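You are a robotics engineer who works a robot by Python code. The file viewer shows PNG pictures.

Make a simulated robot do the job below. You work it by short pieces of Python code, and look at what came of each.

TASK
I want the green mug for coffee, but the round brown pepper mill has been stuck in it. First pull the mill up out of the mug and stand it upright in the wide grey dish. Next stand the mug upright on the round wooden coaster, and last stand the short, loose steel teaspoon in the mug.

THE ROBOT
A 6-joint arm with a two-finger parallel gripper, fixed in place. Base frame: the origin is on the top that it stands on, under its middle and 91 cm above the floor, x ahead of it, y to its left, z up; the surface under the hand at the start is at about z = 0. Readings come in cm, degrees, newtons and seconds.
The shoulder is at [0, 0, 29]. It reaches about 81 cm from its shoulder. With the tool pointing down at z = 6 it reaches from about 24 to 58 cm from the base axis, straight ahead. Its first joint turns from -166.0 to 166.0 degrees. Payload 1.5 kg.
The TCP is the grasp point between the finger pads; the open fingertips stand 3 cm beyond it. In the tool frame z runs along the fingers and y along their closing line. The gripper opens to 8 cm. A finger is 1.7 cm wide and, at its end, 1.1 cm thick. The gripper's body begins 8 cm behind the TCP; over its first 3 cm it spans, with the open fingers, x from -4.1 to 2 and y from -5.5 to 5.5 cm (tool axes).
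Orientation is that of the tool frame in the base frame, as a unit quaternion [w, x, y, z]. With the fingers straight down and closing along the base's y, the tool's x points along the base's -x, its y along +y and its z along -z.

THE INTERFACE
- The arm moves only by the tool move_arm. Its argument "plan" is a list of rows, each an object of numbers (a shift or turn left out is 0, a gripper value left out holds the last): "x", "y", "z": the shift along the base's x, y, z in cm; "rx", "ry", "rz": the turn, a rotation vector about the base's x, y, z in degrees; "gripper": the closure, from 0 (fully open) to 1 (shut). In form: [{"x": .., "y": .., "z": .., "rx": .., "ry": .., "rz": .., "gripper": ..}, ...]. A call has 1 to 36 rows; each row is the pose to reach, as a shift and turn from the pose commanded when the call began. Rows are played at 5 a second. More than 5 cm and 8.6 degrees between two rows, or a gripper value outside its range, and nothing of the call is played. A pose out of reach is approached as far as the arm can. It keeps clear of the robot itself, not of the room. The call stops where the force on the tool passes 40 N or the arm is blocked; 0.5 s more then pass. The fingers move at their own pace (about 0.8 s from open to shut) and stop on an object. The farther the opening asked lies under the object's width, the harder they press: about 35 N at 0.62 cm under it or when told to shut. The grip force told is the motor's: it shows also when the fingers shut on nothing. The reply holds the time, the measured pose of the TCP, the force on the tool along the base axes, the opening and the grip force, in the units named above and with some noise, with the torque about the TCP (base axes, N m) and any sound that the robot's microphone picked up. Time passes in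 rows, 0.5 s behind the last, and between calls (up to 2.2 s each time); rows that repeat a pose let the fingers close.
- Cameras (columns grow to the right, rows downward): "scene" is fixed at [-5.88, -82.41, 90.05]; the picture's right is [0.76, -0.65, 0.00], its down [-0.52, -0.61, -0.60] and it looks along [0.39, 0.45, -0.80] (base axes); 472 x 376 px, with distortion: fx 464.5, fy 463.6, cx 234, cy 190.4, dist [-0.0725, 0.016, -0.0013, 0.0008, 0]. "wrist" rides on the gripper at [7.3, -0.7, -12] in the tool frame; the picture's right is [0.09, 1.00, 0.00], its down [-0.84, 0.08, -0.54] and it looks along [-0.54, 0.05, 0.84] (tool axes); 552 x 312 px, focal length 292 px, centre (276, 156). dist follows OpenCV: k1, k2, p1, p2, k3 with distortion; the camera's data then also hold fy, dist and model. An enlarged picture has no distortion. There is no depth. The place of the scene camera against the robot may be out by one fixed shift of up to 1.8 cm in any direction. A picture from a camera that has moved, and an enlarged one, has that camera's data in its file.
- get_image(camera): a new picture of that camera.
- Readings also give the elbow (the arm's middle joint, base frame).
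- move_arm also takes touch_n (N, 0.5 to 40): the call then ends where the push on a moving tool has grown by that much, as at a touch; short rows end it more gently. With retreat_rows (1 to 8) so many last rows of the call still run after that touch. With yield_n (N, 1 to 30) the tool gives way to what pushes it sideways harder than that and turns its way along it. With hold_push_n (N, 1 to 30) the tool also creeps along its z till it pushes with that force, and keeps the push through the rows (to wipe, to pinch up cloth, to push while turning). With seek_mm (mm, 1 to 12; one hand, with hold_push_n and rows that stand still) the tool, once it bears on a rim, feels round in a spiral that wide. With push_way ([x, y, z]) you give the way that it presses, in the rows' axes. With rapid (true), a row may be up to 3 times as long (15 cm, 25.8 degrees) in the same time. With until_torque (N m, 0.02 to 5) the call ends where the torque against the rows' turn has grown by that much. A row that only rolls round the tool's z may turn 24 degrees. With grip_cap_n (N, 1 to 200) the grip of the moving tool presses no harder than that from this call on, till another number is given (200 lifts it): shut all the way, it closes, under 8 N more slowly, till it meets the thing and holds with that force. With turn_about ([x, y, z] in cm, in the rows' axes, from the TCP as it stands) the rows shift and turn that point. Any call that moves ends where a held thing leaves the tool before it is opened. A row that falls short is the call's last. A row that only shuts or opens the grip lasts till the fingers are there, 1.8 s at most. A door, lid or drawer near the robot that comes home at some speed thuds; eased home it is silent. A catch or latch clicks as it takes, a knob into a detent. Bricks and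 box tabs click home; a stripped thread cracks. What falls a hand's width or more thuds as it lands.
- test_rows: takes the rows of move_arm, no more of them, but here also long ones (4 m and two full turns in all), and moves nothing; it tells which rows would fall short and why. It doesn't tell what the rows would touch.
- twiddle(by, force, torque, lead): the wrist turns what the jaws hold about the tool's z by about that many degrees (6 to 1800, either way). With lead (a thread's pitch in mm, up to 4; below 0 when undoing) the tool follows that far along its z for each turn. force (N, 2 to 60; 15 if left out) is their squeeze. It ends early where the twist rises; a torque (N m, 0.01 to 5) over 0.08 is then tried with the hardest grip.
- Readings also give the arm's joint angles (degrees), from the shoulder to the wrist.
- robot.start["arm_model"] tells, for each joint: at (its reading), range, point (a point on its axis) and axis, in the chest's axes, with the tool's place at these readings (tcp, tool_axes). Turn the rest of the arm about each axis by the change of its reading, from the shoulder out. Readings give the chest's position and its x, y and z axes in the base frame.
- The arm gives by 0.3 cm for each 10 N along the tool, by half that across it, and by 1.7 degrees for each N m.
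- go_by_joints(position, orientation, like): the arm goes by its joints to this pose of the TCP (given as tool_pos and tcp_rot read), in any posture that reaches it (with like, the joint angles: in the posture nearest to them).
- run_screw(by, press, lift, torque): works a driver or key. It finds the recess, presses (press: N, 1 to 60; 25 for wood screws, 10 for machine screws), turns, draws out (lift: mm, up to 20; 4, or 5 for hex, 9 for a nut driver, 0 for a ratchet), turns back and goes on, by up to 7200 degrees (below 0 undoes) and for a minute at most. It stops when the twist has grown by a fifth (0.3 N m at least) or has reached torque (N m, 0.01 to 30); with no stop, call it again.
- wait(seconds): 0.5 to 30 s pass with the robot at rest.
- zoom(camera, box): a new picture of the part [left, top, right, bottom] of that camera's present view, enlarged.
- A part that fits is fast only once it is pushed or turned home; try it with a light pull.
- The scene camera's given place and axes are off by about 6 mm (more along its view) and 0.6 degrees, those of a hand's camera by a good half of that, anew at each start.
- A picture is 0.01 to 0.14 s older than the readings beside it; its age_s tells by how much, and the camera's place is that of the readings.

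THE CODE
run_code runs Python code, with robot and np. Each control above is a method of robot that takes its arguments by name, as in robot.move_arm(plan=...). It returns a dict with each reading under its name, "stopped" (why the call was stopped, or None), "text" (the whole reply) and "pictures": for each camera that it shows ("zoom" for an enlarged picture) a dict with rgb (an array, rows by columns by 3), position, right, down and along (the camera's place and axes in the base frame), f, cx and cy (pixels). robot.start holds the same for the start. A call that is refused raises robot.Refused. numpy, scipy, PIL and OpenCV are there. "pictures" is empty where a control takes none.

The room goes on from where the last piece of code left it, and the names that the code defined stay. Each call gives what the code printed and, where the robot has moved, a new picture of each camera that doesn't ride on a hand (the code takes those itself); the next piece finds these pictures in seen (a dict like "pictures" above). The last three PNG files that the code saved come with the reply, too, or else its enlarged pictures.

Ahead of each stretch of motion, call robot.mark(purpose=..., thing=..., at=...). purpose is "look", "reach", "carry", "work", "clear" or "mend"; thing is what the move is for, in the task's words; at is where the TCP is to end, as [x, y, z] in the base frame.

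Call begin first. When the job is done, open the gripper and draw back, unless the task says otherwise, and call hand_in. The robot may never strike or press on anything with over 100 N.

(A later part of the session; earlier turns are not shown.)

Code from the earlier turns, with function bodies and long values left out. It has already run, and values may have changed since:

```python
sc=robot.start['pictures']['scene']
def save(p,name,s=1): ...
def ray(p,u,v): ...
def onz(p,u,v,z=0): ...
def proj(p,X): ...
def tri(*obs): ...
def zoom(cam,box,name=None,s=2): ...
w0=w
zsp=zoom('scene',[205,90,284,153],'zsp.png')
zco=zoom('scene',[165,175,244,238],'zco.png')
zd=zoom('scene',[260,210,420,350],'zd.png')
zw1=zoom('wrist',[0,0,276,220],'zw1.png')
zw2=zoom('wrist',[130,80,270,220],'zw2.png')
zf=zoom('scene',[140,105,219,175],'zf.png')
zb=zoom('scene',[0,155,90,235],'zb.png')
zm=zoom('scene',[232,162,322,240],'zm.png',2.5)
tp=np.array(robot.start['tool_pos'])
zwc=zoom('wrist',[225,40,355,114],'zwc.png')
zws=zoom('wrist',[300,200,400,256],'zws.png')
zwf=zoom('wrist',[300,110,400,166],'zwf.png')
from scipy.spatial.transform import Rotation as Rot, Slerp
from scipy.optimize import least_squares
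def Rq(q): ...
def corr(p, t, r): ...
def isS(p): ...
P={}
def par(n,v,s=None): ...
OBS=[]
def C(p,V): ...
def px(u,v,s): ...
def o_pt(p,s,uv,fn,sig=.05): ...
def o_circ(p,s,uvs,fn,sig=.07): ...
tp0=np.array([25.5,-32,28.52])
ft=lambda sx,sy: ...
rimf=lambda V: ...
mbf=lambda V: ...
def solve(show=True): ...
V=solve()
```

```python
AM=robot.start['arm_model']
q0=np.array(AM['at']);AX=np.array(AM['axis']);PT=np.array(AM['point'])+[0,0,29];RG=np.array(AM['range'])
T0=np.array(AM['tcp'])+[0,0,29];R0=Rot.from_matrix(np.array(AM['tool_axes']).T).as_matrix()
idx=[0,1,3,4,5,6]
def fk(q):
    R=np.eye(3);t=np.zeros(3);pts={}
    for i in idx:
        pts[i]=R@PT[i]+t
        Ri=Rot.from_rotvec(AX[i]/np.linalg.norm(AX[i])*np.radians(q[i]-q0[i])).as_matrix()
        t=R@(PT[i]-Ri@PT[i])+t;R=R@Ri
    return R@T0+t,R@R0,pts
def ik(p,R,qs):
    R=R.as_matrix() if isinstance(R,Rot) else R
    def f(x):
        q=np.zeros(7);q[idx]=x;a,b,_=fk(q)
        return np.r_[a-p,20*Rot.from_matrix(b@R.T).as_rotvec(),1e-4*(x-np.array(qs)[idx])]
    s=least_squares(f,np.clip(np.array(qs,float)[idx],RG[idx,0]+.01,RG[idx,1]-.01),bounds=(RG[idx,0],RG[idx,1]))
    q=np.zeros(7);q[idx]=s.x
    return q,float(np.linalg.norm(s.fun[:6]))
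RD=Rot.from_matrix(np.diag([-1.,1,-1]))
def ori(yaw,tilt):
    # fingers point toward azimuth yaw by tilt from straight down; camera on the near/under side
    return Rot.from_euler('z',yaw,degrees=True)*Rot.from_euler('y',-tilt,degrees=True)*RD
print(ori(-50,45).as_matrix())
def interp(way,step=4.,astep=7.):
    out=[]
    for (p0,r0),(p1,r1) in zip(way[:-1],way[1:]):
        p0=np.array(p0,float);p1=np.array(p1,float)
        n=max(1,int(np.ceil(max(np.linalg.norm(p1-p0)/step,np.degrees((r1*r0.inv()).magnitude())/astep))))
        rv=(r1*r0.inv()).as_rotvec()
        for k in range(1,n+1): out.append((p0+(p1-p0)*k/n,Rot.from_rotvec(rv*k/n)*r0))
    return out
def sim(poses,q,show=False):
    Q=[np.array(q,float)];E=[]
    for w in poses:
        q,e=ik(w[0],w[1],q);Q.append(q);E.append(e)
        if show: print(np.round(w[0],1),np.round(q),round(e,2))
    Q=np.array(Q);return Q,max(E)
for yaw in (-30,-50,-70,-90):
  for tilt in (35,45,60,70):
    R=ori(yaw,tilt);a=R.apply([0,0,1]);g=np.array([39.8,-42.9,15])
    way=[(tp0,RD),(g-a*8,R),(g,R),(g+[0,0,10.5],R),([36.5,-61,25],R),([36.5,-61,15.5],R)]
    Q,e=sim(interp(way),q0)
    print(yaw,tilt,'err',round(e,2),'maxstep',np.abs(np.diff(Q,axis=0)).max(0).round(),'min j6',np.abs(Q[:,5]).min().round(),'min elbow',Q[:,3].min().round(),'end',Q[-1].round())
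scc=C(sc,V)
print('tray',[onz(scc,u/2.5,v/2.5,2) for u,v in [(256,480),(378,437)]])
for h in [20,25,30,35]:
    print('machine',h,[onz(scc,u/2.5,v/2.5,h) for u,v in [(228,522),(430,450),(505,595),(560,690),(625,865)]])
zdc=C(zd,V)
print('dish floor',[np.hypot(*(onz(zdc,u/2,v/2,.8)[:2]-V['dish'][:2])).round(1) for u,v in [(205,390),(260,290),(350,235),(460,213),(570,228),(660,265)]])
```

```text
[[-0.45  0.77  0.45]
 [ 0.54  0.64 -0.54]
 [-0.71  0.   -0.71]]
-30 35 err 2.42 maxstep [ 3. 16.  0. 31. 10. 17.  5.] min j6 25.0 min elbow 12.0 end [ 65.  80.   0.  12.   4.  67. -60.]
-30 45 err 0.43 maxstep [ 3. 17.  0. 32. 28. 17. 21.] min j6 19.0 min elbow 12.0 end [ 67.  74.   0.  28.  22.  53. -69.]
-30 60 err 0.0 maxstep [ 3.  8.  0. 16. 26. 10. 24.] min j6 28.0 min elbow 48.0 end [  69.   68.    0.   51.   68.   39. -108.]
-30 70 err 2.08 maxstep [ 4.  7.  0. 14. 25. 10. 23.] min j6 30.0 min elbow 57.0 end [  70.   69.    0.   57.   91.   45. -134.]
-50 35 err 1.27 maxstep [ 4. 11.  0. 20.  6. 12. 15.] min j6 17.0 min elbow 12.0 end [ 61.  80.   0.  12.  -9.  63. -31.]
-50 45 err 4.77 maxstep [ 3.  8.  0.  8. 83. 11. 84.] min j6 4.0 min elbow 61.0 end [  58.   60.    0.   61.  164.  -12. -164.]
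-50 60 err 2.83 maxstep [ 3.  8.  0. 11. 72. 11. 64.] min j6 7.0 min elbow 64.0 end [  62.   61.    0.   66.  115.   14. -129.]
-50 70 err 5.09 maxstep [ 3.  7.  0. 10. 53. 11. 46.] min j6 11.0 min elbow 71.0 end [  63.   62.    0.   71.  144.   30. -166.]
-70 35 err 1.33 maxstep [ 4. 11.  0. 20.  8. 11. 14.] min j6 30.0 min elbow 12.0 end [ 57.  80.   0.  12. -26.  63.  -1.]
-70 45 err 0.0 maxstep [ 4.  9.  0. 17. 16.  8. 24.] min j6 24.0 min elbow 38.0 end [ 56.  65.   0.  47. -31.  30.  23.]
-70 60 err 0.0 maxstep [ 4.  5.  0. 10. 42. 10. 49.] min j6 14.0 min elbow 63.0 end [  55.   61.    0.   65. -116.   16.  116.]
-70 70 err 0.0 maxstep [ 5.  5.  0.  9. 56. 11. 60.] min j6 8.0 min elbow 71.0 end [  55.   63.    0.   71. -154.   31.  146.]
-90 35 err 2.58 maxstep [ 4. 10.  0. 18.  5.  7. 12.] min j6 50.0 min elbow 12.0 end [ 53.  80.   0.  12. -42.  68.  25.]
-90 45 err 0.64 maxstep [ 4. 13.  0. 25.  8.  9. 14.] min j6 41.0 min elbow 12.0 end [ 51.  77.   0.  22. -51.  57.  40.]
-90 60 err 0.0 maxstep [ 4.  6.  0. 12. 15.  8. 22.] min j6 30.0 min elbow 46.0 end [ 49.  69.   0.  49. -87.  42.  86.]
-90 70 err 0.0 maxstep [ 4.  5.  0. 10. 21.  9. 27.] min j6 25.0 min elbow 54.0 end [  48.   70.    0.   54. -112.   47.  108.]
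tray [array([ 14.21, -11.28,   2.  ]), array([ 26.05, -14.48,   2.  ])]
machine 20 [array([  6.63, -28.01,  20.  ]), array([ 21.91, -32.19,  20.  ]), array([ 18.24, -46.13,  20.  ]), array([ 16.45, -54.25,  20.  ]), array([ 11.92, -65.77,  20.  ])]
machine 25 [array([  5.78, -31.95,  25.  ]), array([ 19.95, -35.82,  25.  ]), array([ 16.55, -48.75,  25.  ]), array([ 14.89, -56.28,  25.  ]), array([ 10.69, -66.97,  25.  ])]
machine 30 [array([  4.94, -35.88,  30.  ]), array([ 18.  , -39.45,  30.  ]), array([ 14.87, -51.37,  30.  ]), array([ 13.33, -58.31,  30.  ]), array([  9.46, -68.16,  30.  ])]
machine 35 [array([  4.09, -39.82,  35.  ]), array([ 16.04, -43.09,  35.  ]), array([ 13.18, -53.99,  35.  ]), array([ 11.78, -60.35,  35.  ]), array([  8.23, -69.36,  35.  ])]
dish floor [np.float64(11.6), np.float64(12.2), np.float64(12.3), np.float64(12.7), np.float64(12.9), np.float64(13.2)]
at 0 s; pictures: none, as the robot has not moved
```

```python
from scipy.ndimage import gaussian_filter1d
ST={'p':tp0.copy(),'R':RD,'g':0.,'q':q0.copy(),'last':robot.start}
def path(way,v=3.5,w=7.5,rnd=.8,ramp=2.0,start=None):
    pts=[start or (ST['p'],ST['R'],ST['g'])]
    for x in way: pts.append((np.array(x[0],float),x[1],x[2] if len(x)>2 else pts[-1][2]))
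    ts=[0]
    for a,b in zip(pts[:-1],pts[1:]):
        ts.append(ts[-1]+max(1e-3,np.linalg.norm(b[0]-a[0])/v,np.degrees((b[1]*a[1].inv()).magnitude())/w))
    N=600;t=np.linspace(0,ts[-1],N)
    Pp=np.stack([np.interp(t,ts,[x[0][i] for x in pts]) for i in range(3)],1)
    Qq=Slerp(ts,Rot.concatenate([x[1] for x in pts]))(np.clip(t,0,ts[-1])).as_quat()
    for i in range(1,N):
        if Qq[i]@Qq[i-1]<0: Qq[i]*=-1
    G=np.interp(t,ts,[x[2] for x in pts])
    A=np.c_[Pp,Qq]
    if rnd and len(pts)>2:
        B=np.r_[2*A[0]-A[:0:-1],A,2*A[-1]-A[-2::-1]]
        A=gaussian_filter1d(B,min(rnd/ts[-1],.2)*N,axis=0)[N-1:2*N-1]
    n=int(np.ceil(ts[-1]+ramp)); k=np.arange(n)+.5
    sp=np.minimum(1,np.minimum(k,n-k)/max(ramp,1e-6)); s=np.cumsum(sp)/sp.sum()*ts[-1]
    out=[]
    for x in s:
        a=np.array([np.interp(x,t,A[:,i]) for i in range(7)])
        out.append((a[:3],Rot.from_quat(a[3:]),float(np.interp(x,t,G))))
    out[-1]=pts[-1]
    return out
def rows(poses):
    out=[]
    for p,R,g in poses:
        d=p-ST['p'];r=np.degrees((R*ST['R'].inv()).as_rotvec())
        out.append(dict(x=float(d[0]),y=float(d[1]),z=float(d[2]),rx=float(r[0]),ry=float(r[1]),rz=float(r[2]),gripper=float(np.clip(g,0,1))))
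    return out
def play(poses,**kw):
    r=robot.move_arm(plan=rows(poses),**kw)
    print(r['text'])
    ST['q']=np.array(r['joint angles']);ST['last']=r
    if r['stopped']:
        print('STOPPED',r['stopped']);ST['p']=np.array(r['tool_pos']);ST['R']=Rq(r['tcp_rot'])
    else: ST['p'],ST['R'],ST['g']=poses[-1]
    print('pos err',np.array(r['tool_pos'])-poses[-1][0],'rot err',np.degrees((Rq(r['tcp_rot'])*poses[-1][1].inv()).as_rotvec()))
    return r
def check(poses,show=False):
    Q,e=sim(poses,ST['q'],show)
    print(len(poses),'rows; ik err',round(e,2),'max joint step',np.abs(np.diff(Q,axis=0)).max(0).round(),'end',Q[-1].round())
    if len(poses)<=36: print(robot.test_rows(plan=rows(poses))['text'])
Rm=ori(-85,60);am=Rm.apply([0,0,1]);gm=np.array([39.8,-42.9,14.6])
pp=path([(gm-8.5*am,Rm)])
check(pp,True)
for p,R,g in pp[::2]: print('cam',p+R.apply([7.3,-.7,-12]))
full=path([(gm-8.5*am,Rm),(gm,Rm),(gm+[0,0,10.5],Rm),([36.9,-64,24],Rm),([36.9,-64,14.5],Rm)],rnd=0,v=4.8,w=8.5)
check(full,True)
```

```text
[ 25.7 -32.1  28.3] [ 51.  20.   0.  87. -25.  85. -75.] 0.0
[ 26.5 -32.3  27.8] [ 51.  19.   0.  90. -22.  79. -68.] 0.0
[ 27.5 -32.5  27.1] [ 50.  17.   0.  94. -19.  70. -58.] 0.0
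[ 28.4 -32.8  26.4] [ 49.  16.   0.  98. -17.  61. -48.] 0.0
[ 29.4 -33.   25.8] [ 47.  15.   0. 102. -16.  52. -37.] 0.0
[ 30.4 -33.3  25.1] [ 45.  15.   0. 105. -18.  43. -24.] 0.0
[ 31.4 -33.5  24.4] [ 43.  15.   0. 108. -23.  36.  -8.] 0.0
[ 32.3 -33.8  23.7] [ 41.  16.   0. 111. -34.  30.  12.] 0.0
[ 33.3 -34.   23. ] [ 38.  18.   0. 112. -50.  26.  37.] 0.0
[ 34.3 -34.3  22.3] [ 36.  20.   0. 113. -70.  27.  63.] 0.0
[ 35.3 -34.5  21.6] [ 33.  23.   0. 113. -85.  31.  84.] 0.0
[ 36.2 -34.8  20.9] [ 30.  26.   0. 112. -96.  37.  98.] 0.0
[ 37.2 -35.1  20.2] [  28.   30.    0.  110. -102.   44.  108.] 0.0
[ 38.2 -35.3  19.5] [  25.   34.    0.  107. -105.   51.  115.] 0.0
[ 38.9 -35.5  19. ] [  24.   38.    0.  104. -107.   56.  118.] 0.0
[ 39.2 -35.6  18.8] [  23.   39.    0.  103. -107.   58.  119.] 0.0
16 rows; ik err 0.0 max joint step [ 3.  4.  0.  4. 19.  9. 26.] end [  23.   39.    0.  103. -107.   58.  119.]
every row is in reach
cam [ 18.25 -32.42  40.24]
cam [ 18.9  -30.42  38.1 ]
cam [ 20.28 -28.1   35.27]
cam [ 22.39 -25.92  32.1 ]
cam [ 25.22 -24.05  28.71]
cam [ 28.71 -22.64  25.24]
cam [ 32.76 -21.81  21.8 ]
cam [ 36.66 -21.62  18.92]
[ 25.8 -32.1  28.3] [ 51.  20.   0.  87. -24.  85. -74.] 0.0
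[ 26.6 -32.3  27.7] [ 51.  18.   0.  91. -21.  77. -67.] 0.0
[ 27.7 -32.6  26.9] [ 50.  17.   0.  95. -18.  67. -56.] 0.0
[ 28.8 -32.9  26.2] [ 48.  16.   0. 100. -17.  57. -44.] 0.0
[ 30.  -33.2  25.4] [ 46.  15.   0. 104. -17.  47. -30.] 0.0
[ 31.1 -33.5  24.6] [ 44.  15.   0. 107. -22.  38. -13.] 0.0
[ 32.2 -33.7  23.8] [ 41.  16.   0. 110. -32.  30.   9.] 0.0
[ 33.3 -34.   23. ] [ 38.  17.   0. 112. -50.  26.  37.] 0.0
[ 34.4 -34.3  22.2] [ 35.  20.   0. 113. -72.  27.  66.] 0.0
[ 35.5 -34.6  21.4] [ 32.  23.   0. 113. -89.  33.  88.] 0.0
[ 36.6 -34.9  20.6] [ 29.  28.   0. 112. -99.  40. 103.] 0.0
[ 37.8 -35.2  19.8] [  26.   32.    0.  109. -104.   48.  112.] 0.0
[ 38.9 -35.5  19.1] [  24.   38.    0.  104. -107.   56.  118.] 0.0
[ 39.4 -38.5  17.1] [  27.   43.    0.   99. -109.   55.  121.] 0.0
[ 39.8 -42.5  14.8] [  31.   50.    0.   92. -111.   52.  121.] 0.0
[ 39.8 -42.9  18.8] [  32.   45.    0.   92. -106.   51.  114.] 0.0
[ 39.8 -42.9  23.5] [ 32.  39.   0.  90. -99.  51. 104.] 0.0
[ 39.4 -45.9  24.9] [ 35.  40.   0.  86. -96.  49.  99.] 0.0
[ 38.8 -50.5  24.7] [ 40.  44.   0.  78. -93.  45.  94.] 0.0
[ 38.1 -55.   24.5] [ 44.  50.   0.  68. -87.  41.  86.] 0.0
[ 37.5 -59.6  24.2] [ 48.  57.   0.  55. -78.  39.  74.] 0.0
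[ 36.9 -64.   23.8] [ 52.  67.   0.  35. -65.  41.  56.] 0.0
[ 36.9 -64.   19.1] [ 52.  70.   0.  38. -72.  38.  67.] 0.0
[ 36.9 -64.   15.7] [ 52.  74.   0.  38. -76.  36.  73.] 0.0
[ 36.9 -64.   14.5] [ 52.  75.   0.  37. -78.  36.  75.] 0.0
25 rows; ik err 0.0 max joint step [ 5. 10.  0. 20. 22. 10. 29.] end [ 52.  75.   0.  37. -78.  36.  75.]
every row is in reach
at 0 s; pictures: scene
```

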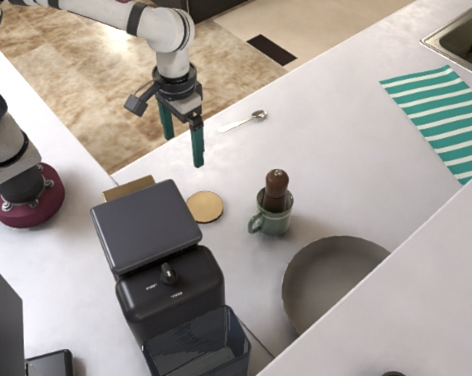

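```python
def mid(Ra,Rb,f): return Rot.from_rotvec((Rb*Ra.inv()).as_rotvec()*f)*Ra
robot.mark(purpose='reach',thing='pepper mill',at=gm.tolist())
pp=path([([34,-32.8,25.3],mid(RD,Rm,.5)),(gm-8.5*am,Rm)],rnd=2)
r=play(pp)
w1=robot.get_image(camera='wrist')['pictures']['wrist'];save(w1,'w1.png',2)
r1=r
```

```text
time: 3.7
tool_pos: [39.17, -35.58, 18.85]
tcp_rot: [0.369, 0.588, 0.636, -0.337]
contact_force: [0.1, 0.3, 0.0]
ft_torque: [0.01, -0.01, -0.01]
finger_gap: 7.97
grip_force: 0.0
joint angles: [23.4, 39.2, 0.0, 103.0, -106.9, 58.0, 119.8]
elbow: [19.48, -8.42, 50.32]
joints allow a turn about the tool's z of: [50.0, -290.0]
chest position: [-0.01, -0.1, 29.02]
chest axes: [[1.0, 0.0, 0.0], [0.0, 1.0, 0.0], [0.0, 0.0, 1.0]]
pos err [ 0.01 -0.01  0.  ] rot err [ 0.06 -0.3  -0.33]
at 4 s; pictures: scene, w1.png
```

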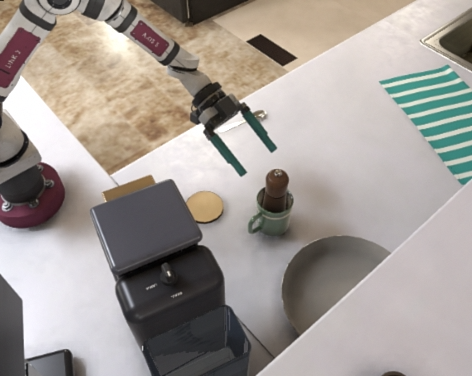

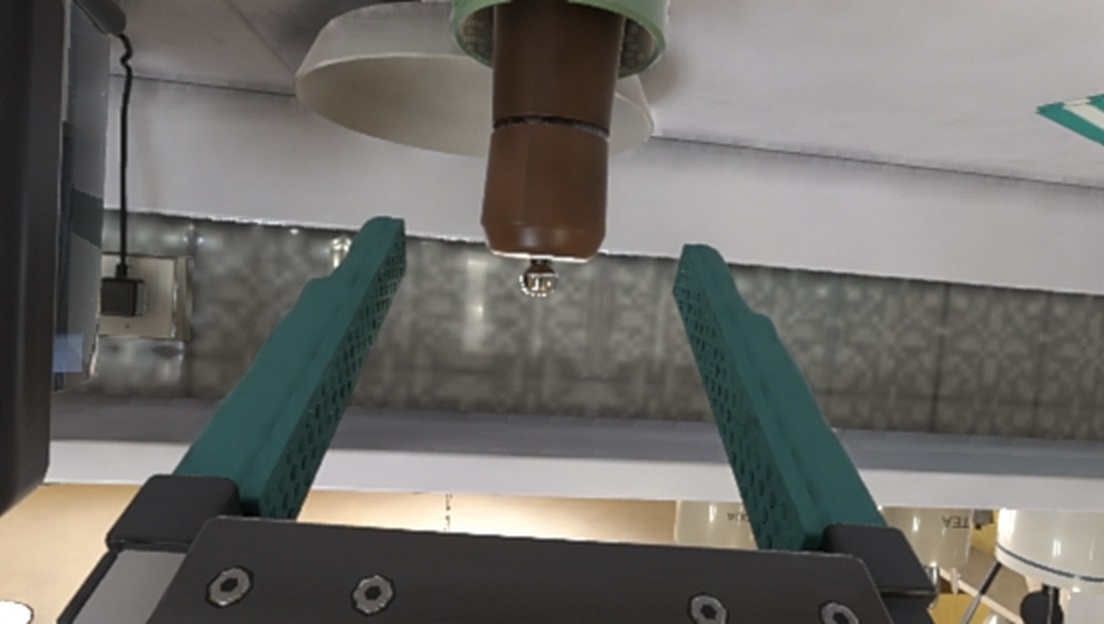

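```python
w1c=C(w1,V)
def ony(p,u,v,y):
    o,d=ray(p,u,v);return o+d*(y-o[1])/d[1]
print('wall foot',onz(w1c,400,77),'bar top edge',ony(w1c,275,247,-73),'bar low edge',ony(w1c,275,231,-73),'at wall',ony(w1c,275,209,-87.5))
print('machine',[ony(w1c,u,v,y) for u,v,y in [(22,240,-57),(0,255,-52)]])
za=zoom('wrist',[135,0,415,158],'za.png')
zb1=zoom('scene',[195,105,295,185],'zb1.png')
print(tri((w1c,269,148.5),(C(zm,V),603/2.5,110/2.5)))
```

```text
wall foot [ 75.56 -88.48   0.  ] bar top edge [ 45.64 -73.    37.24] bar low edge [ 45.42 -73.    34.28] at wall [ 47.24 -87.5   33.58]
machine [array([ 14.18, -57.  ,  31.38]), array([ 15.55, -52.  ,  31.09])]
(array([ 39.79, -42.99,  18.65]), [0.11, 0.11])
at 4 s; pictures: za.png, zb1.png
```

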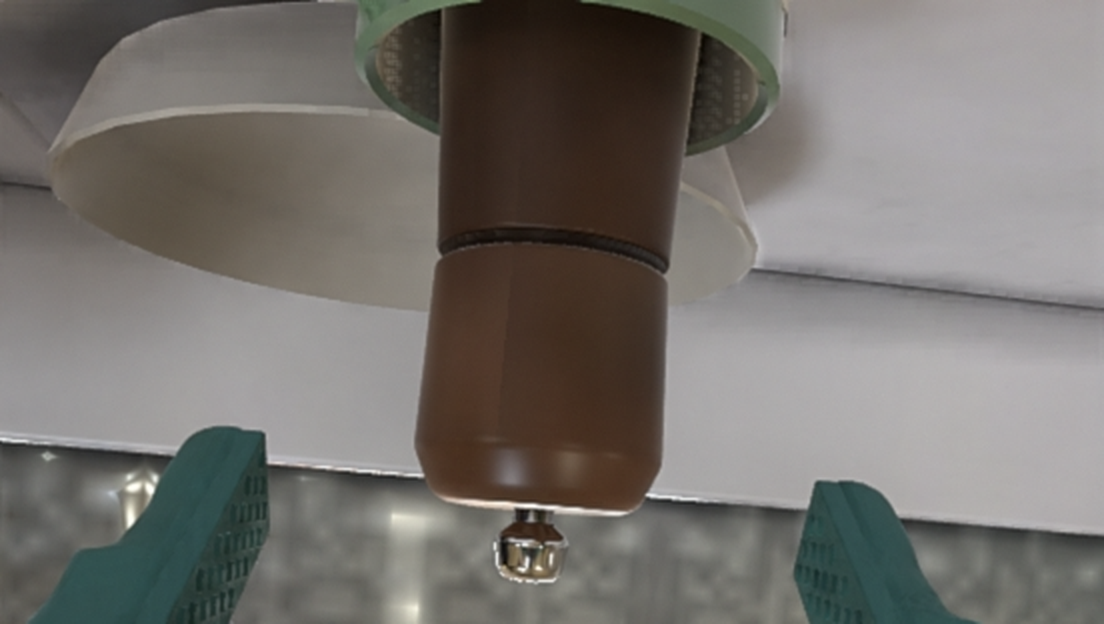

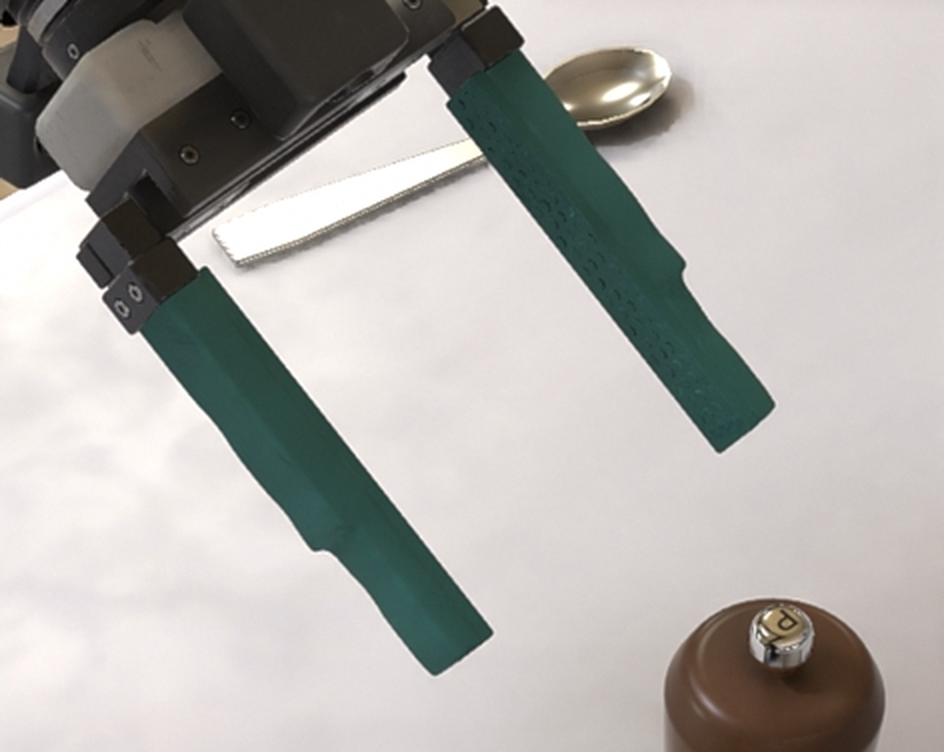

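```python
par('rin',3.6)
o_pt(za,2,(530,581),lambda V:np.r_[V['mill'],V['knob']],.08)
o_circ(za,2,[(438,134),(385,102),(357,60),(375,20),(690,8),(745,38),(779,85),(755,128),(690,155)],rimf,.15)
o_circ(za,2,[(438,122),(395,95),(374,58),(395,28),(440,8),(700,33),(745,62),(760,92),(740,122),(692,142)],lambda V:(*V['mug'],V['rim'][0],V['rin'][0]),.15)
o_circ(za,2,[(47,168),(70,212),(150,255),(270,288),(420,310),(690,302),(745,280),(758,255),(730,213),(690,188),(380,112),(250,106),(130,118),(75,138)],lambda V:V['dish'],.4)
V=solve()
zac=C(za,V)
for uv in [(440,250),(668,272),(416,442),(663,465),(436,494),(643,508),(442,10),(700,33)]:
    print(uv,ony(zac,uv[0]/2,uv[1]/2,V['mill'][1]))
```

```text
code6:61: RuntimeWarning: invalid value encountered in sqrt
  V=un(s.x);S=un(np.sqrt(np.diag(np.linalg.pinv(s.jac.T@s.jac))))
st [0.28 0.19 0.82] +- [0.2  0.28 0.26]
sr [ 0.91  0.01 -0.08] +- [0.16 0.13 0.1 ]
wt [ 0.25 -0.32 -0.89] +- [0.05 0.07 0.09]
wr [-0.1  -0.01 -0.22] +- [0.11 0.15 0.11]
tip [2.9  0.84 4.04] +- [0.09 0.02 0.03]
baseR [8.5] +- [0.08]
co [ 30.7  -29.53   0.71   4.52] +- [0.06 0.07 0.11 0.02]
mug [ 39.86 -43.03] +- [0.04 0.08]
rim [9.31 3.97] +- [0.06 0.02]
mb [0.28 3.75] +- [0.13 0.07]
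dish [ 36.96 -67.64   6.16  13.36] +- [0.07 0.18 0.09 0.09]
neck [ 59.43 -14.27   0.27] +- [0.19 0.16 0.14]
edge [-7.39  1.7 ] +- [ 0. nan]
mill [ 39.85 -43.03] +- [0.05 0.08]
groove [12.8  2.3] +- [0.14 0.06]
knob [18.67] +- [0.08]
rin [3.55] +- [0.05]
[0.1, 0.6, 0.8, 0.6, 0.5, 0.3, 0.2, 0.5, 0.2, 0.1, 0.6, 1.3, 0.4, 0.6, 0.4, 0.4, 0.2, 0.2, 0.1, 0.2, 0.3, 0.4, 0.4, 0.4, 0.4]
(440, 250) [ 37.71 -43.03  12.6 ]
(668, 272) [ 42.12 -43.03  12.53]
(416, 442) [ 37.52 -43.03  16.23]
(663, 465) [ 42.33 -43.03  16.24]
(436, 494) [ 37.97 -43.03  17.18]
(643, 508) [ 42.   -43.03  17.11]
(442, 10) [ 37.43 -43.03   8.2 ]
(700, 33) [ 42.36 -43.03   7.96]
at 4 s; pictures: none, as the robot has not moved
```

```python
gm=np.array([39.88,-43.03,14.8])
robot.mark(purpose='reach',thing='pepper mill',at=gm.tolist())
pp=path([(gm,Rm,.15)],v=2.5)
pp+=[(gm,Rm,.6)]
r=play(pp)
zg=zoom('scene',[222,150,332,240],'zg.png')
w2=robot.get_image(camera='wrist')['pictures']['wrist'];save(w2,'w2.png',2)
```

```text
time: 6.0
tool_pos: [39.85, -43.14, 14.8]
tcp_rot: [0.368, 0.586, 0.639, -0.336]
contact_force: [-0.2, 0.3, -0.1]
ft_torque: [-0.03, -0.02, 0.02]
finger_gap: 4.66
grip_force: 34.9
joint angles: [31.9, 49.9, 0.0, 91.0, -110.8, 51.4, 120.3]
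elbow: [20.95, -12.95, 46.01]
joints allow a turn about the tool's z of: [50.0, -290.0]
chest position: [-0.01, -0.1, 29.02]
chest axes: [[1.0, 0.0, 0.0], [0.0, 1.0, 0.0], [0.0, 0.0, 1.0]]
pos err [-0.03 -0.11  0.  ] rot err [ 0.23 -0.09  0.02]
at 6 s; pictures: scene, zg.png, w2.png
```

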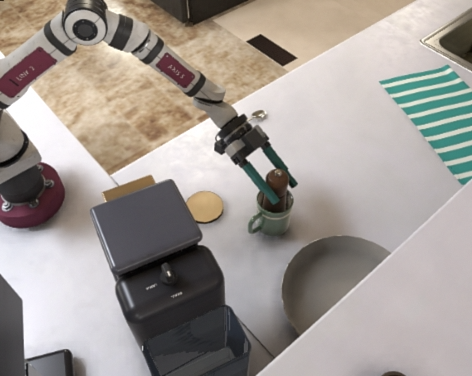

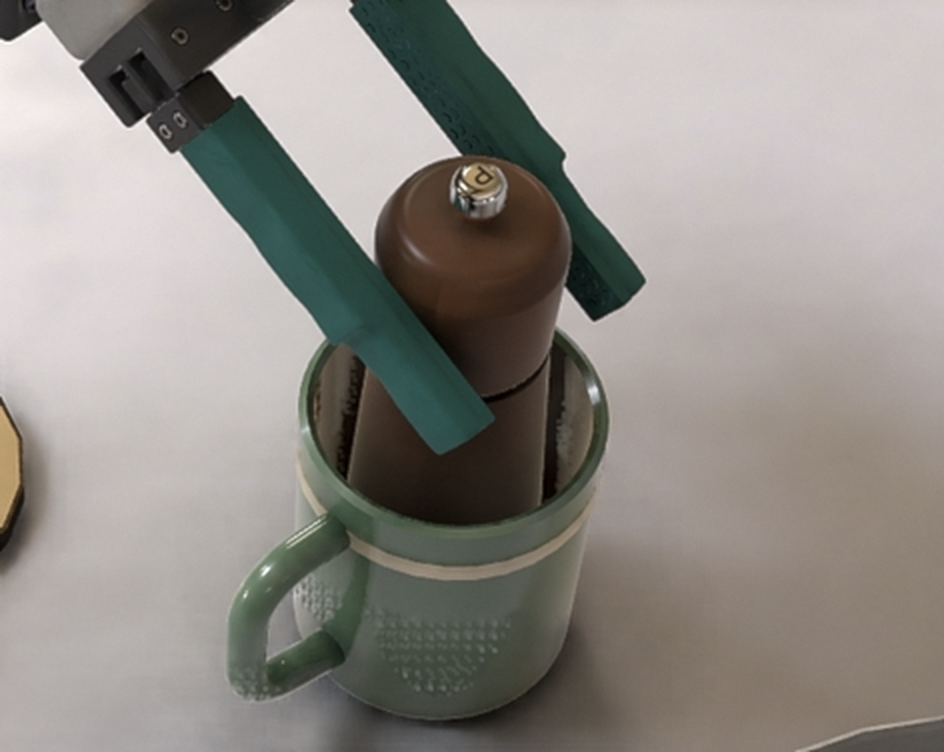

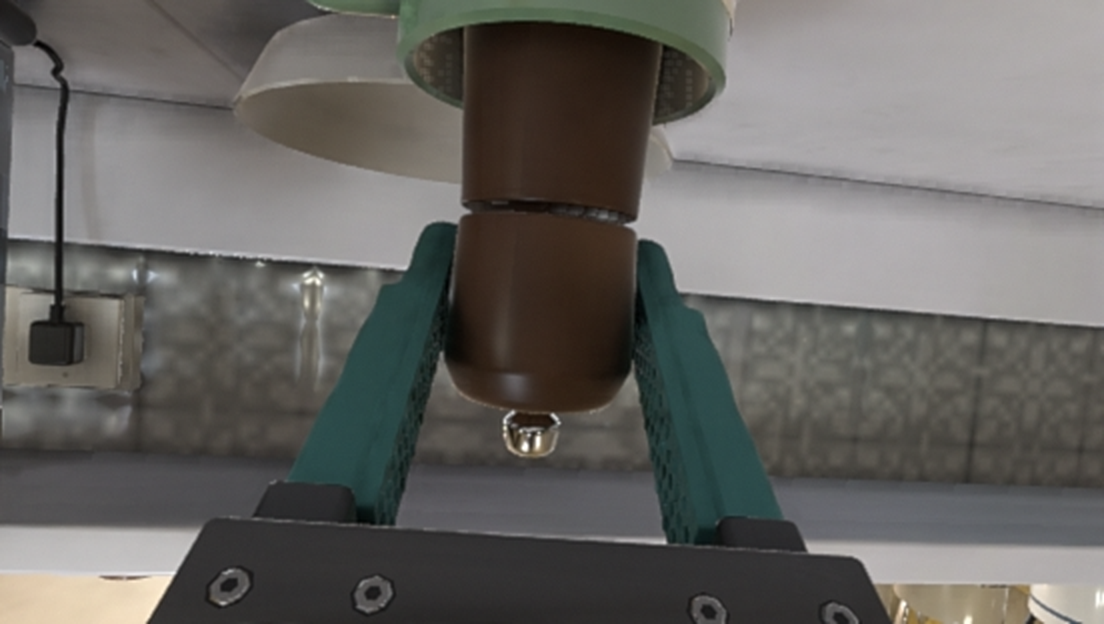

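```python
robot.mark(purpose='work',thing='pepper mill',at=(gm+[0,0,11]).tolist())
r=play(path([(gm+[0,0,2.5],Rm)],v=1.2,ramp=1.5))
zg=zoom('scene',[222,150,332,240],'zg.png')
```

```text
time: 7.2
tool_pos: [39.78, -43.12, 17.36]
tcp_rot: [0.368, 0.586, 0.639, -0.336]
contact_force: [-0.8, -0.9, -1.8]
ft_torque: [0.01, -0.02, 0.01]
finger_gap: 4.66
grip_force: 35.2
joint angles: [31.8, 46.7, 0.0, 91.2, -107.5, 51.1, 116.0]
elbow: [20.47, -12.36, 47.23]
joints allow a turn about the tool's z of: [50.0, -290.0]
chest position: [-0.01, -0.1, 29.02]
chest axes: [[1.0, 0.0, 0.0], [0.0, 1.0, 0.0], [0.0, 0.0, 1.0]]
pos err [-0.1  -0.09  0.06] rot err [ 0.23 -0.09  0.02]
at 7 s; pictures: scene, zg.png
```

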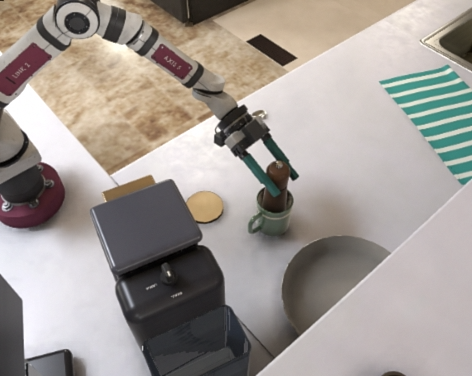

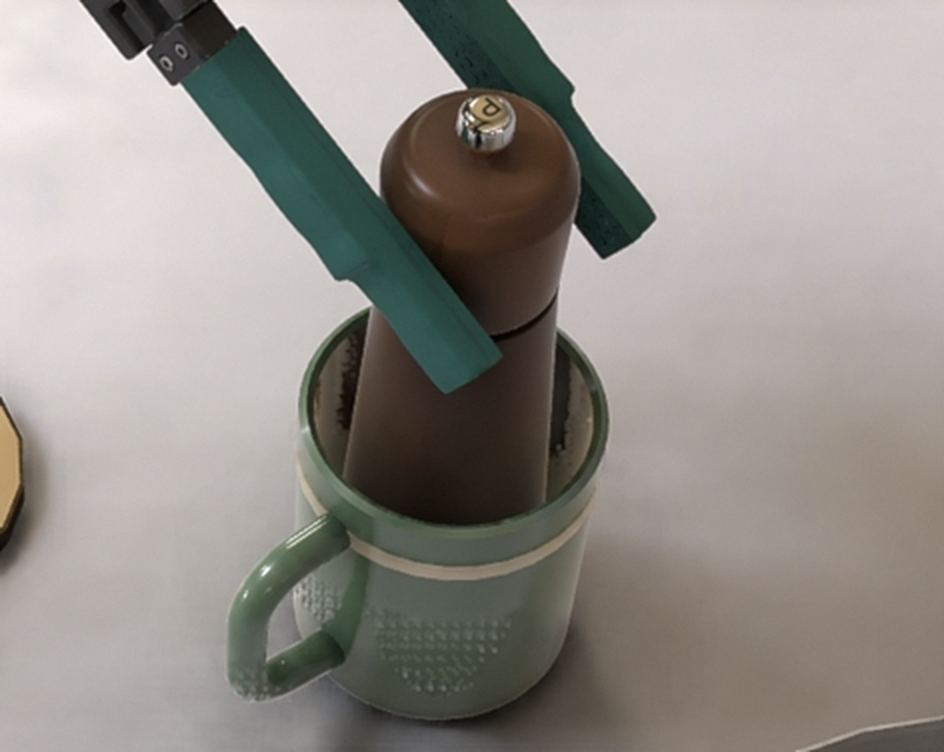

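```python
pd=np.array([37.0,-64.3,17.6])
pp=path([(gm+[0,0,12.3],Rm),([37.2,-63,23.5],Rm),(pd+[0,0,2.5],Rm),(pd,Rm)],v=2.6,rnd=.55)
for p,_,_ in pp[:8]: print(p-gm)
check(pp)
assert all(np.hypot(*(p-gm)[:2])<.25 or (p-gm)[2]>10.2 or np.hypot(*(p-gm)[:2])>8 for p,_,_ in pp)
robot.mark(purpose='carry',thing='pepper mill',at=[37.0,-64.3,15.0])
r=play(pp)
zg=zoom('scene',[250,190,420,340],'zg.png')
w3=robot.get_image(camera='wrist')['pictures']['wrist'];save(w3,'w3.png',2)
```

```text
[-0.    0.    3.11]
[-0.    0.    4.93]
[-0.   -0.    7.36]
[-0.   -0.02  9.76]
[-0.07 -0.51 11.59]
[-0.31 -2.31 11.85]
[-0.62 -4.65 11.46]
[-0.94 -7.02 11.03]
17 rows; ik err 0.0 max joint step [3. 5. 0. 9. 5. 2. 7.] end [ 52.  73.   0.  35. -72.  37.  67.]
every row is in reach
time: 11.0
tool_pos: [36.97, -64.38, 17.69]
tcp_rot: [0.368, 0.586, 0.639, -0.336]
contact_force: [-0.3, -0.9, -2.3]
ft_torque: [-0.03, 0.01, 0.0]
finger_gap: 4.66
grip_force: 35.0
joint angles: [52.0, 73.4, 0.0, 34.7, -71.4, 37.2, 66.2]
elbow: [18.16, -22.94, 34.78]
joints allow a turn about the tool's z of: [100.0, -240.0]
chest position: [-0.01, -0.1, 29.02]
chest axes: [[1.0, 0.0, 0.0], [0.0, 1.0, 0.0], [0.0, 0.0, 1.0]]
pos err [-0.03 -0.08  0.09] rot err [ 0.23 -0.09  0.02]
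at 11 s; pictures: scene, zg.png, w3.png
```

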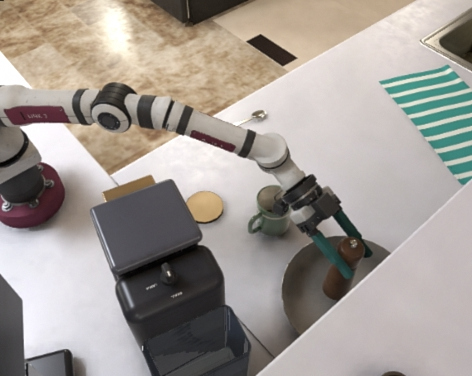

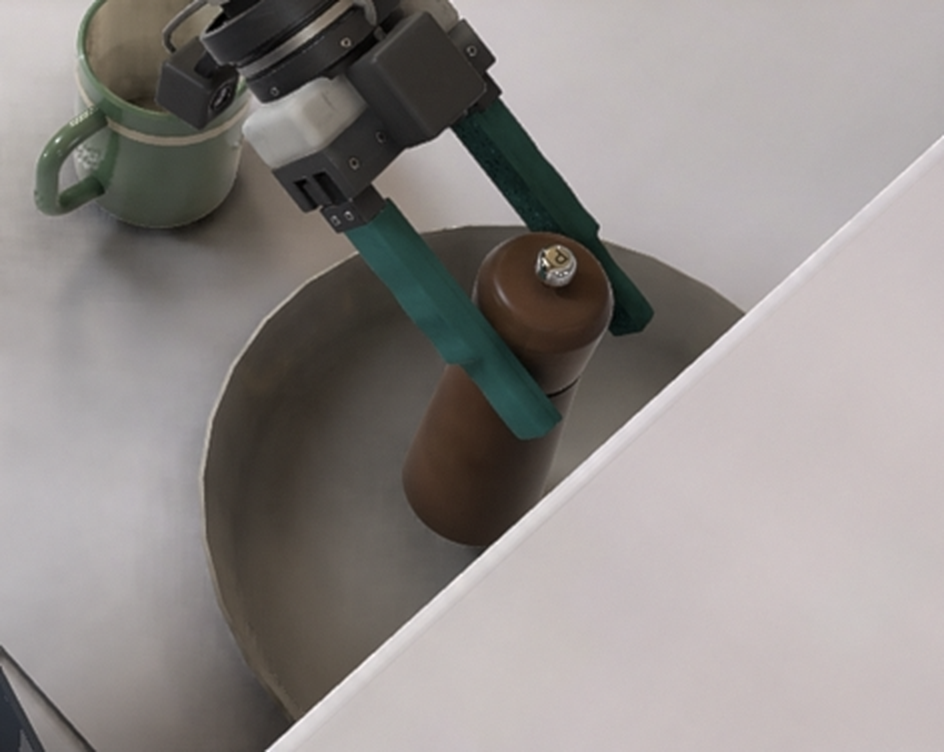

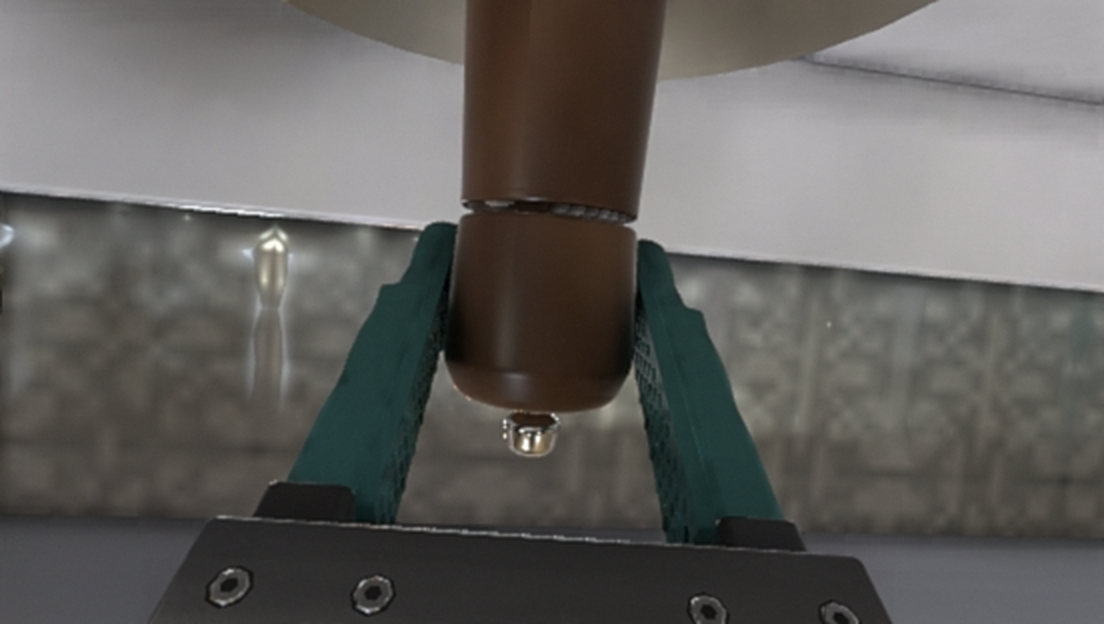

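```python
robot.mark(purpose='carry',thing='pepper mill',at=[37.0,-64.3,14.8])
pp=[(np.array([37.0,-64.3,z]),Rm,ST['g']) for z in [17.1,16.6,16.1,15.7,15.4,15.1,14.85,14.6,14.35,14.1,13.85,13.6]]
r=play(pp,touch_n=3)
zg=zoom('scene',[250,190,420,340],'zg.png')
w3=robot.get_image(camera='wrist')['pictures']['wrist'];save(w3,'w3.png',2)
```

```text
time: 13.4
tool_pos: [37.07, -64.37, 14.97]
tcp_rot: [0.368, 0.586, 0.639, -0.336]
contact_force: [1.1, -0.2, -0.2]
ft_torque: [-0.05, 0.0, 0.0]
finger_gap: 4.66
grip_force: 35.1
joint angles: [51.9, 76.2, 0.0, 34.4, -74.8, 36.1, 70.9]
elbow: [18.29, -23.81, 33.02]
joints allow a turn about the tool's z of: [100.0, -240.0]
chest position: [-0.01, -0.1, 29.02]
chest axes: [[1.0, 0.0, 0.0], [0.0, 1.0, 0.0], [0.0, 0.0, 1.0]]
stopped in row 9: the force on the tool changed by as much as was asked; the commanded pose now lies on the row's line, as far along as the tool got
STOPPED stopped in row 9: the force on the tool changed by as much as was asked; the commanded pose now lies on the row's line, as far along as the tool got
pos err [ 0.07 -0.07  1.37] rot err [ 0.23 -0.09  0.02]
at 13 s; pictures: scene, zg.png, w3.png
```

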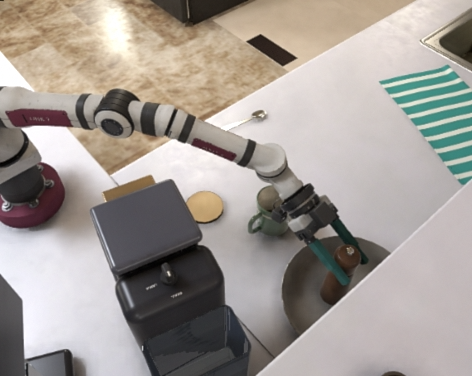

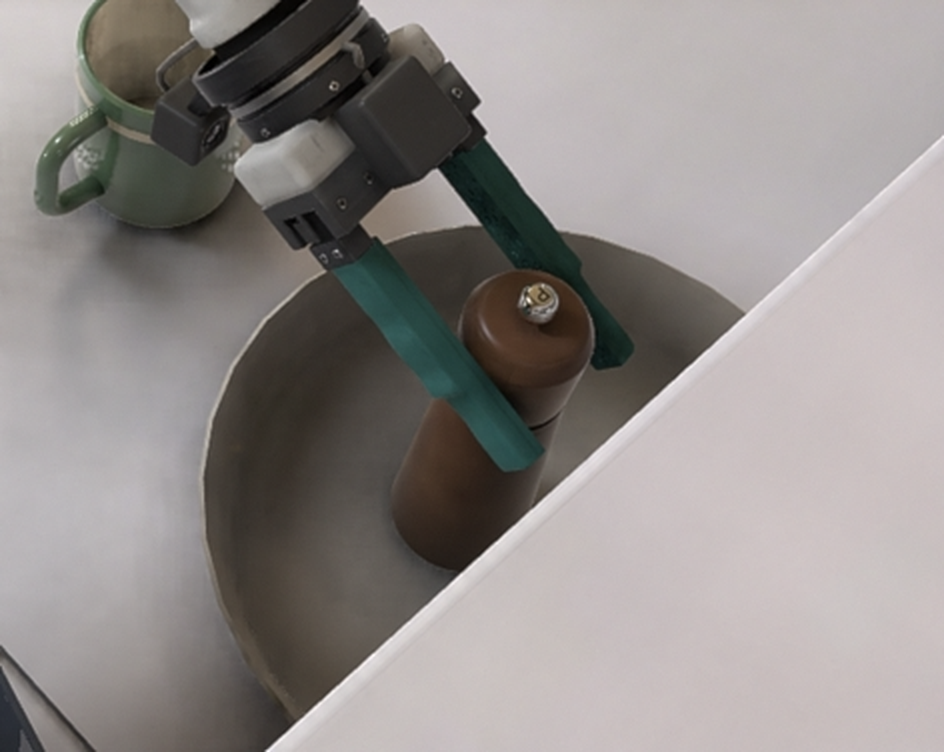

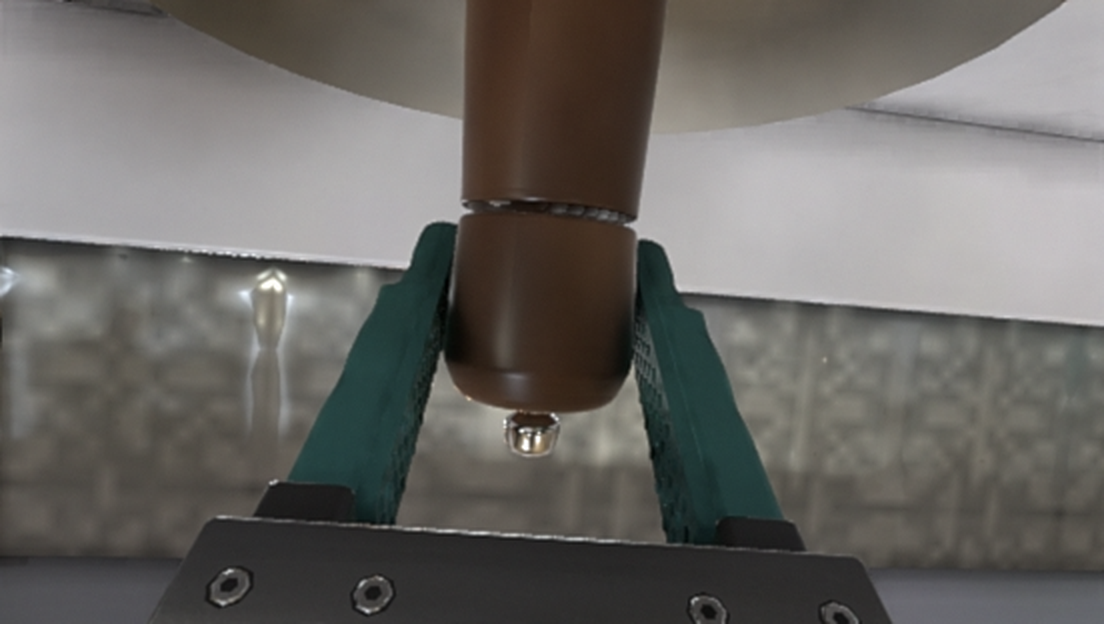

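```python
ST['p']=np.array([37.0,-64.3,14.95]);ST['R']=Rm
mug=np.array([39.86,-43.03])
print('handle',onz(C(zm,V),265/2.5,790/2.5,4.9))
Rg=ori(-5,0);ug=Rg.apply([0,1,0]);pg=np.r_[mug+3.76*ug[:2],8.3]
back=ST['p']-7.5*am
st=(ST['p'],Rm,.08)
pa=path([(back,Rm,.08),(pg+[0,0,6.3],Rg,.6)],start=st,v=3,rnd=.8)
check(pa,True)
```

```text
handle [ 32.95 -42.95   4.9 ]
[ 36.9 -63.7  15.3] [ 51.  73.   0.  39. -78.  36.  75.] 0.0
[ 36.8 -61.8  16.4] [ 50.  67.   0.  50. -86.  35.  85.] 0.0
[ 36.6 -59.4  17.6] [ 49.  61.   0.  61. -91.  35.  92.] 0.0
[ 36.6 -57.5  18.3] [ 48.  56.   0.  67. -92.  34.  92.] 0.0
[ 36.8 -55.9  18.2] [ 48.  53.   0.  71. -86.  30.  84.] 0.0
[ 37.1 -54.5  18. ] [ 49.  51.   0.  73. -75.  27.  71.] 0.0
[ 37.4 -53.1  17.7] [ 49.  50.   0.  74. -61.  25.  53.] 0.0
[ 37.7 -51.7  17.4] [ 49.  49.   0.  74. -47.  26.  33.] 0.0
[ 37.9 -50.4  17. ] [ 49.  48.   0.  73. -34.  29.  14.] 0.0
[ 38.2 -49.   16.7] [ 49.  48.   0.  71. -26.  34.  -1.] 0.0
[ 38.5 -47.6  16.4] [ 49.  49.   0.  69. -21.  40. -14.] 0.0
[ 38.8 -46.2  16.1] [ 48.  50.   0.  66. -19.  48. -25.] 0.0
[ 39.1 -44.8  15.8] [ 48.  51.   0.  62. -18.  55. -34.] 0.0
[ 39.3 -43.4  15.5] [ 47.  53.   0.  58. -19.  64. -43.] 0.0
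[ 39.6 -42.1  15.2] [ 46.  56.   0.  53. -21.  73. -51.] 0.0
[ 39.9 -40.7  14.9] [ 45.  59.   0.  46. -24.  83. -59.] 0.0
[ 40.1 -39.6  14.7] [ 45.  62.   0.  40. -27.  91. -65.] 0.0
[ 40.2 -39.3  14.6] [ 44.  63.   0.  38. -28.  94. -68.] 0.0
18 rows; ik err 0.0 max joint step [ 1.  6.  0. 11. 15. 10. 20.] end [ 44.  63.   0.  38. -28.  94. -68.]
every row is in reach
at 13 s; pictures: scene
```

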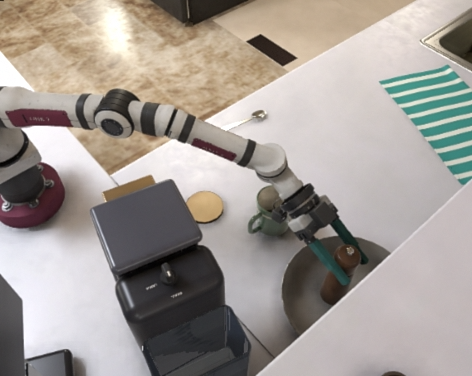

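```python
robot.mark(purpose='clear',thing='pepper mill',at=back.tolist())
r=play([st]+path([(back,Rm,.08)],start=st,v=3,ramp=1.5))
robot.mark(purpose='reach',thing='green mug',at=pg.tolist())
r=play(path([(pg+[0,0,6.3],Rg,.6)],ramp=1.5))
zg=zoom('scene',[215,130,385,320],'zg.png')
zm2=zoom('scene',[232,162,322,240],'zm2.png',2.5)
w4=robot.get_image(camera='wrist')['pictures']['wrist'];save(w4,'w4.png',2);r4=r
```

```text
time: 15.2
tool_pos: [36.5, -57.87, 18.68]
tcp_rot: [0.369, 0.585, 0.639, -0.336]
contact_force: [0.2, 0.5, 0.2]
ft_torque: [0.02, -0.03, 0.05]
finger_gap: 7.37
grip_force: 0.2
joint angles: [47.9, 57.0, 0.0, 66.3, -95.3, 36.4, 96.7]
elbow: [18.16, -19.84, 42.9]
joints allow a turn about the tool's z of: [70.0, -270.0]
chest position: [-0.01, -0.1, 29.02]
chest axes: [[1.0, 0.0, 0.0], [0.0, 1.0, 0.0], [0.0, 0.0, 1.0]]
pos err [ 0.07 -0.04 -0.02] rot err [ 0.12 -0.12  0.13]
time: 18.7
tool_pos: [40.22, -39.36, 14.61]
tcp_rot: [0.0, 0.047, 0.999, -0.001]
contact_force: [-0.1, -0.3, 0.6]
ft_torque: [0.02, -0.01, -0.04]
finger_gap: 3.27
grip_force: 0.0
joint angles: [44.3, 63.3, 0.0, 38.2, -28.0, 93.8, -67.2]
elbow: [20.22, -19.58, 39.79]
joints allow a turn about the tool's z of: [240.0, -100.0]
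chest position: [-0.01, -0.1, 29.02]
chest axes: [[1.0, 0.0, 0.0], [0.0, 1.0, 0.0], [0.0, 0.0, 1.0]]
pos err [ 0.03 -0.08  0.01] rot err [-0.11  0.   -0.39]
at 19 s; pictures: scene, zg.png, zm2.png, w4.png
```

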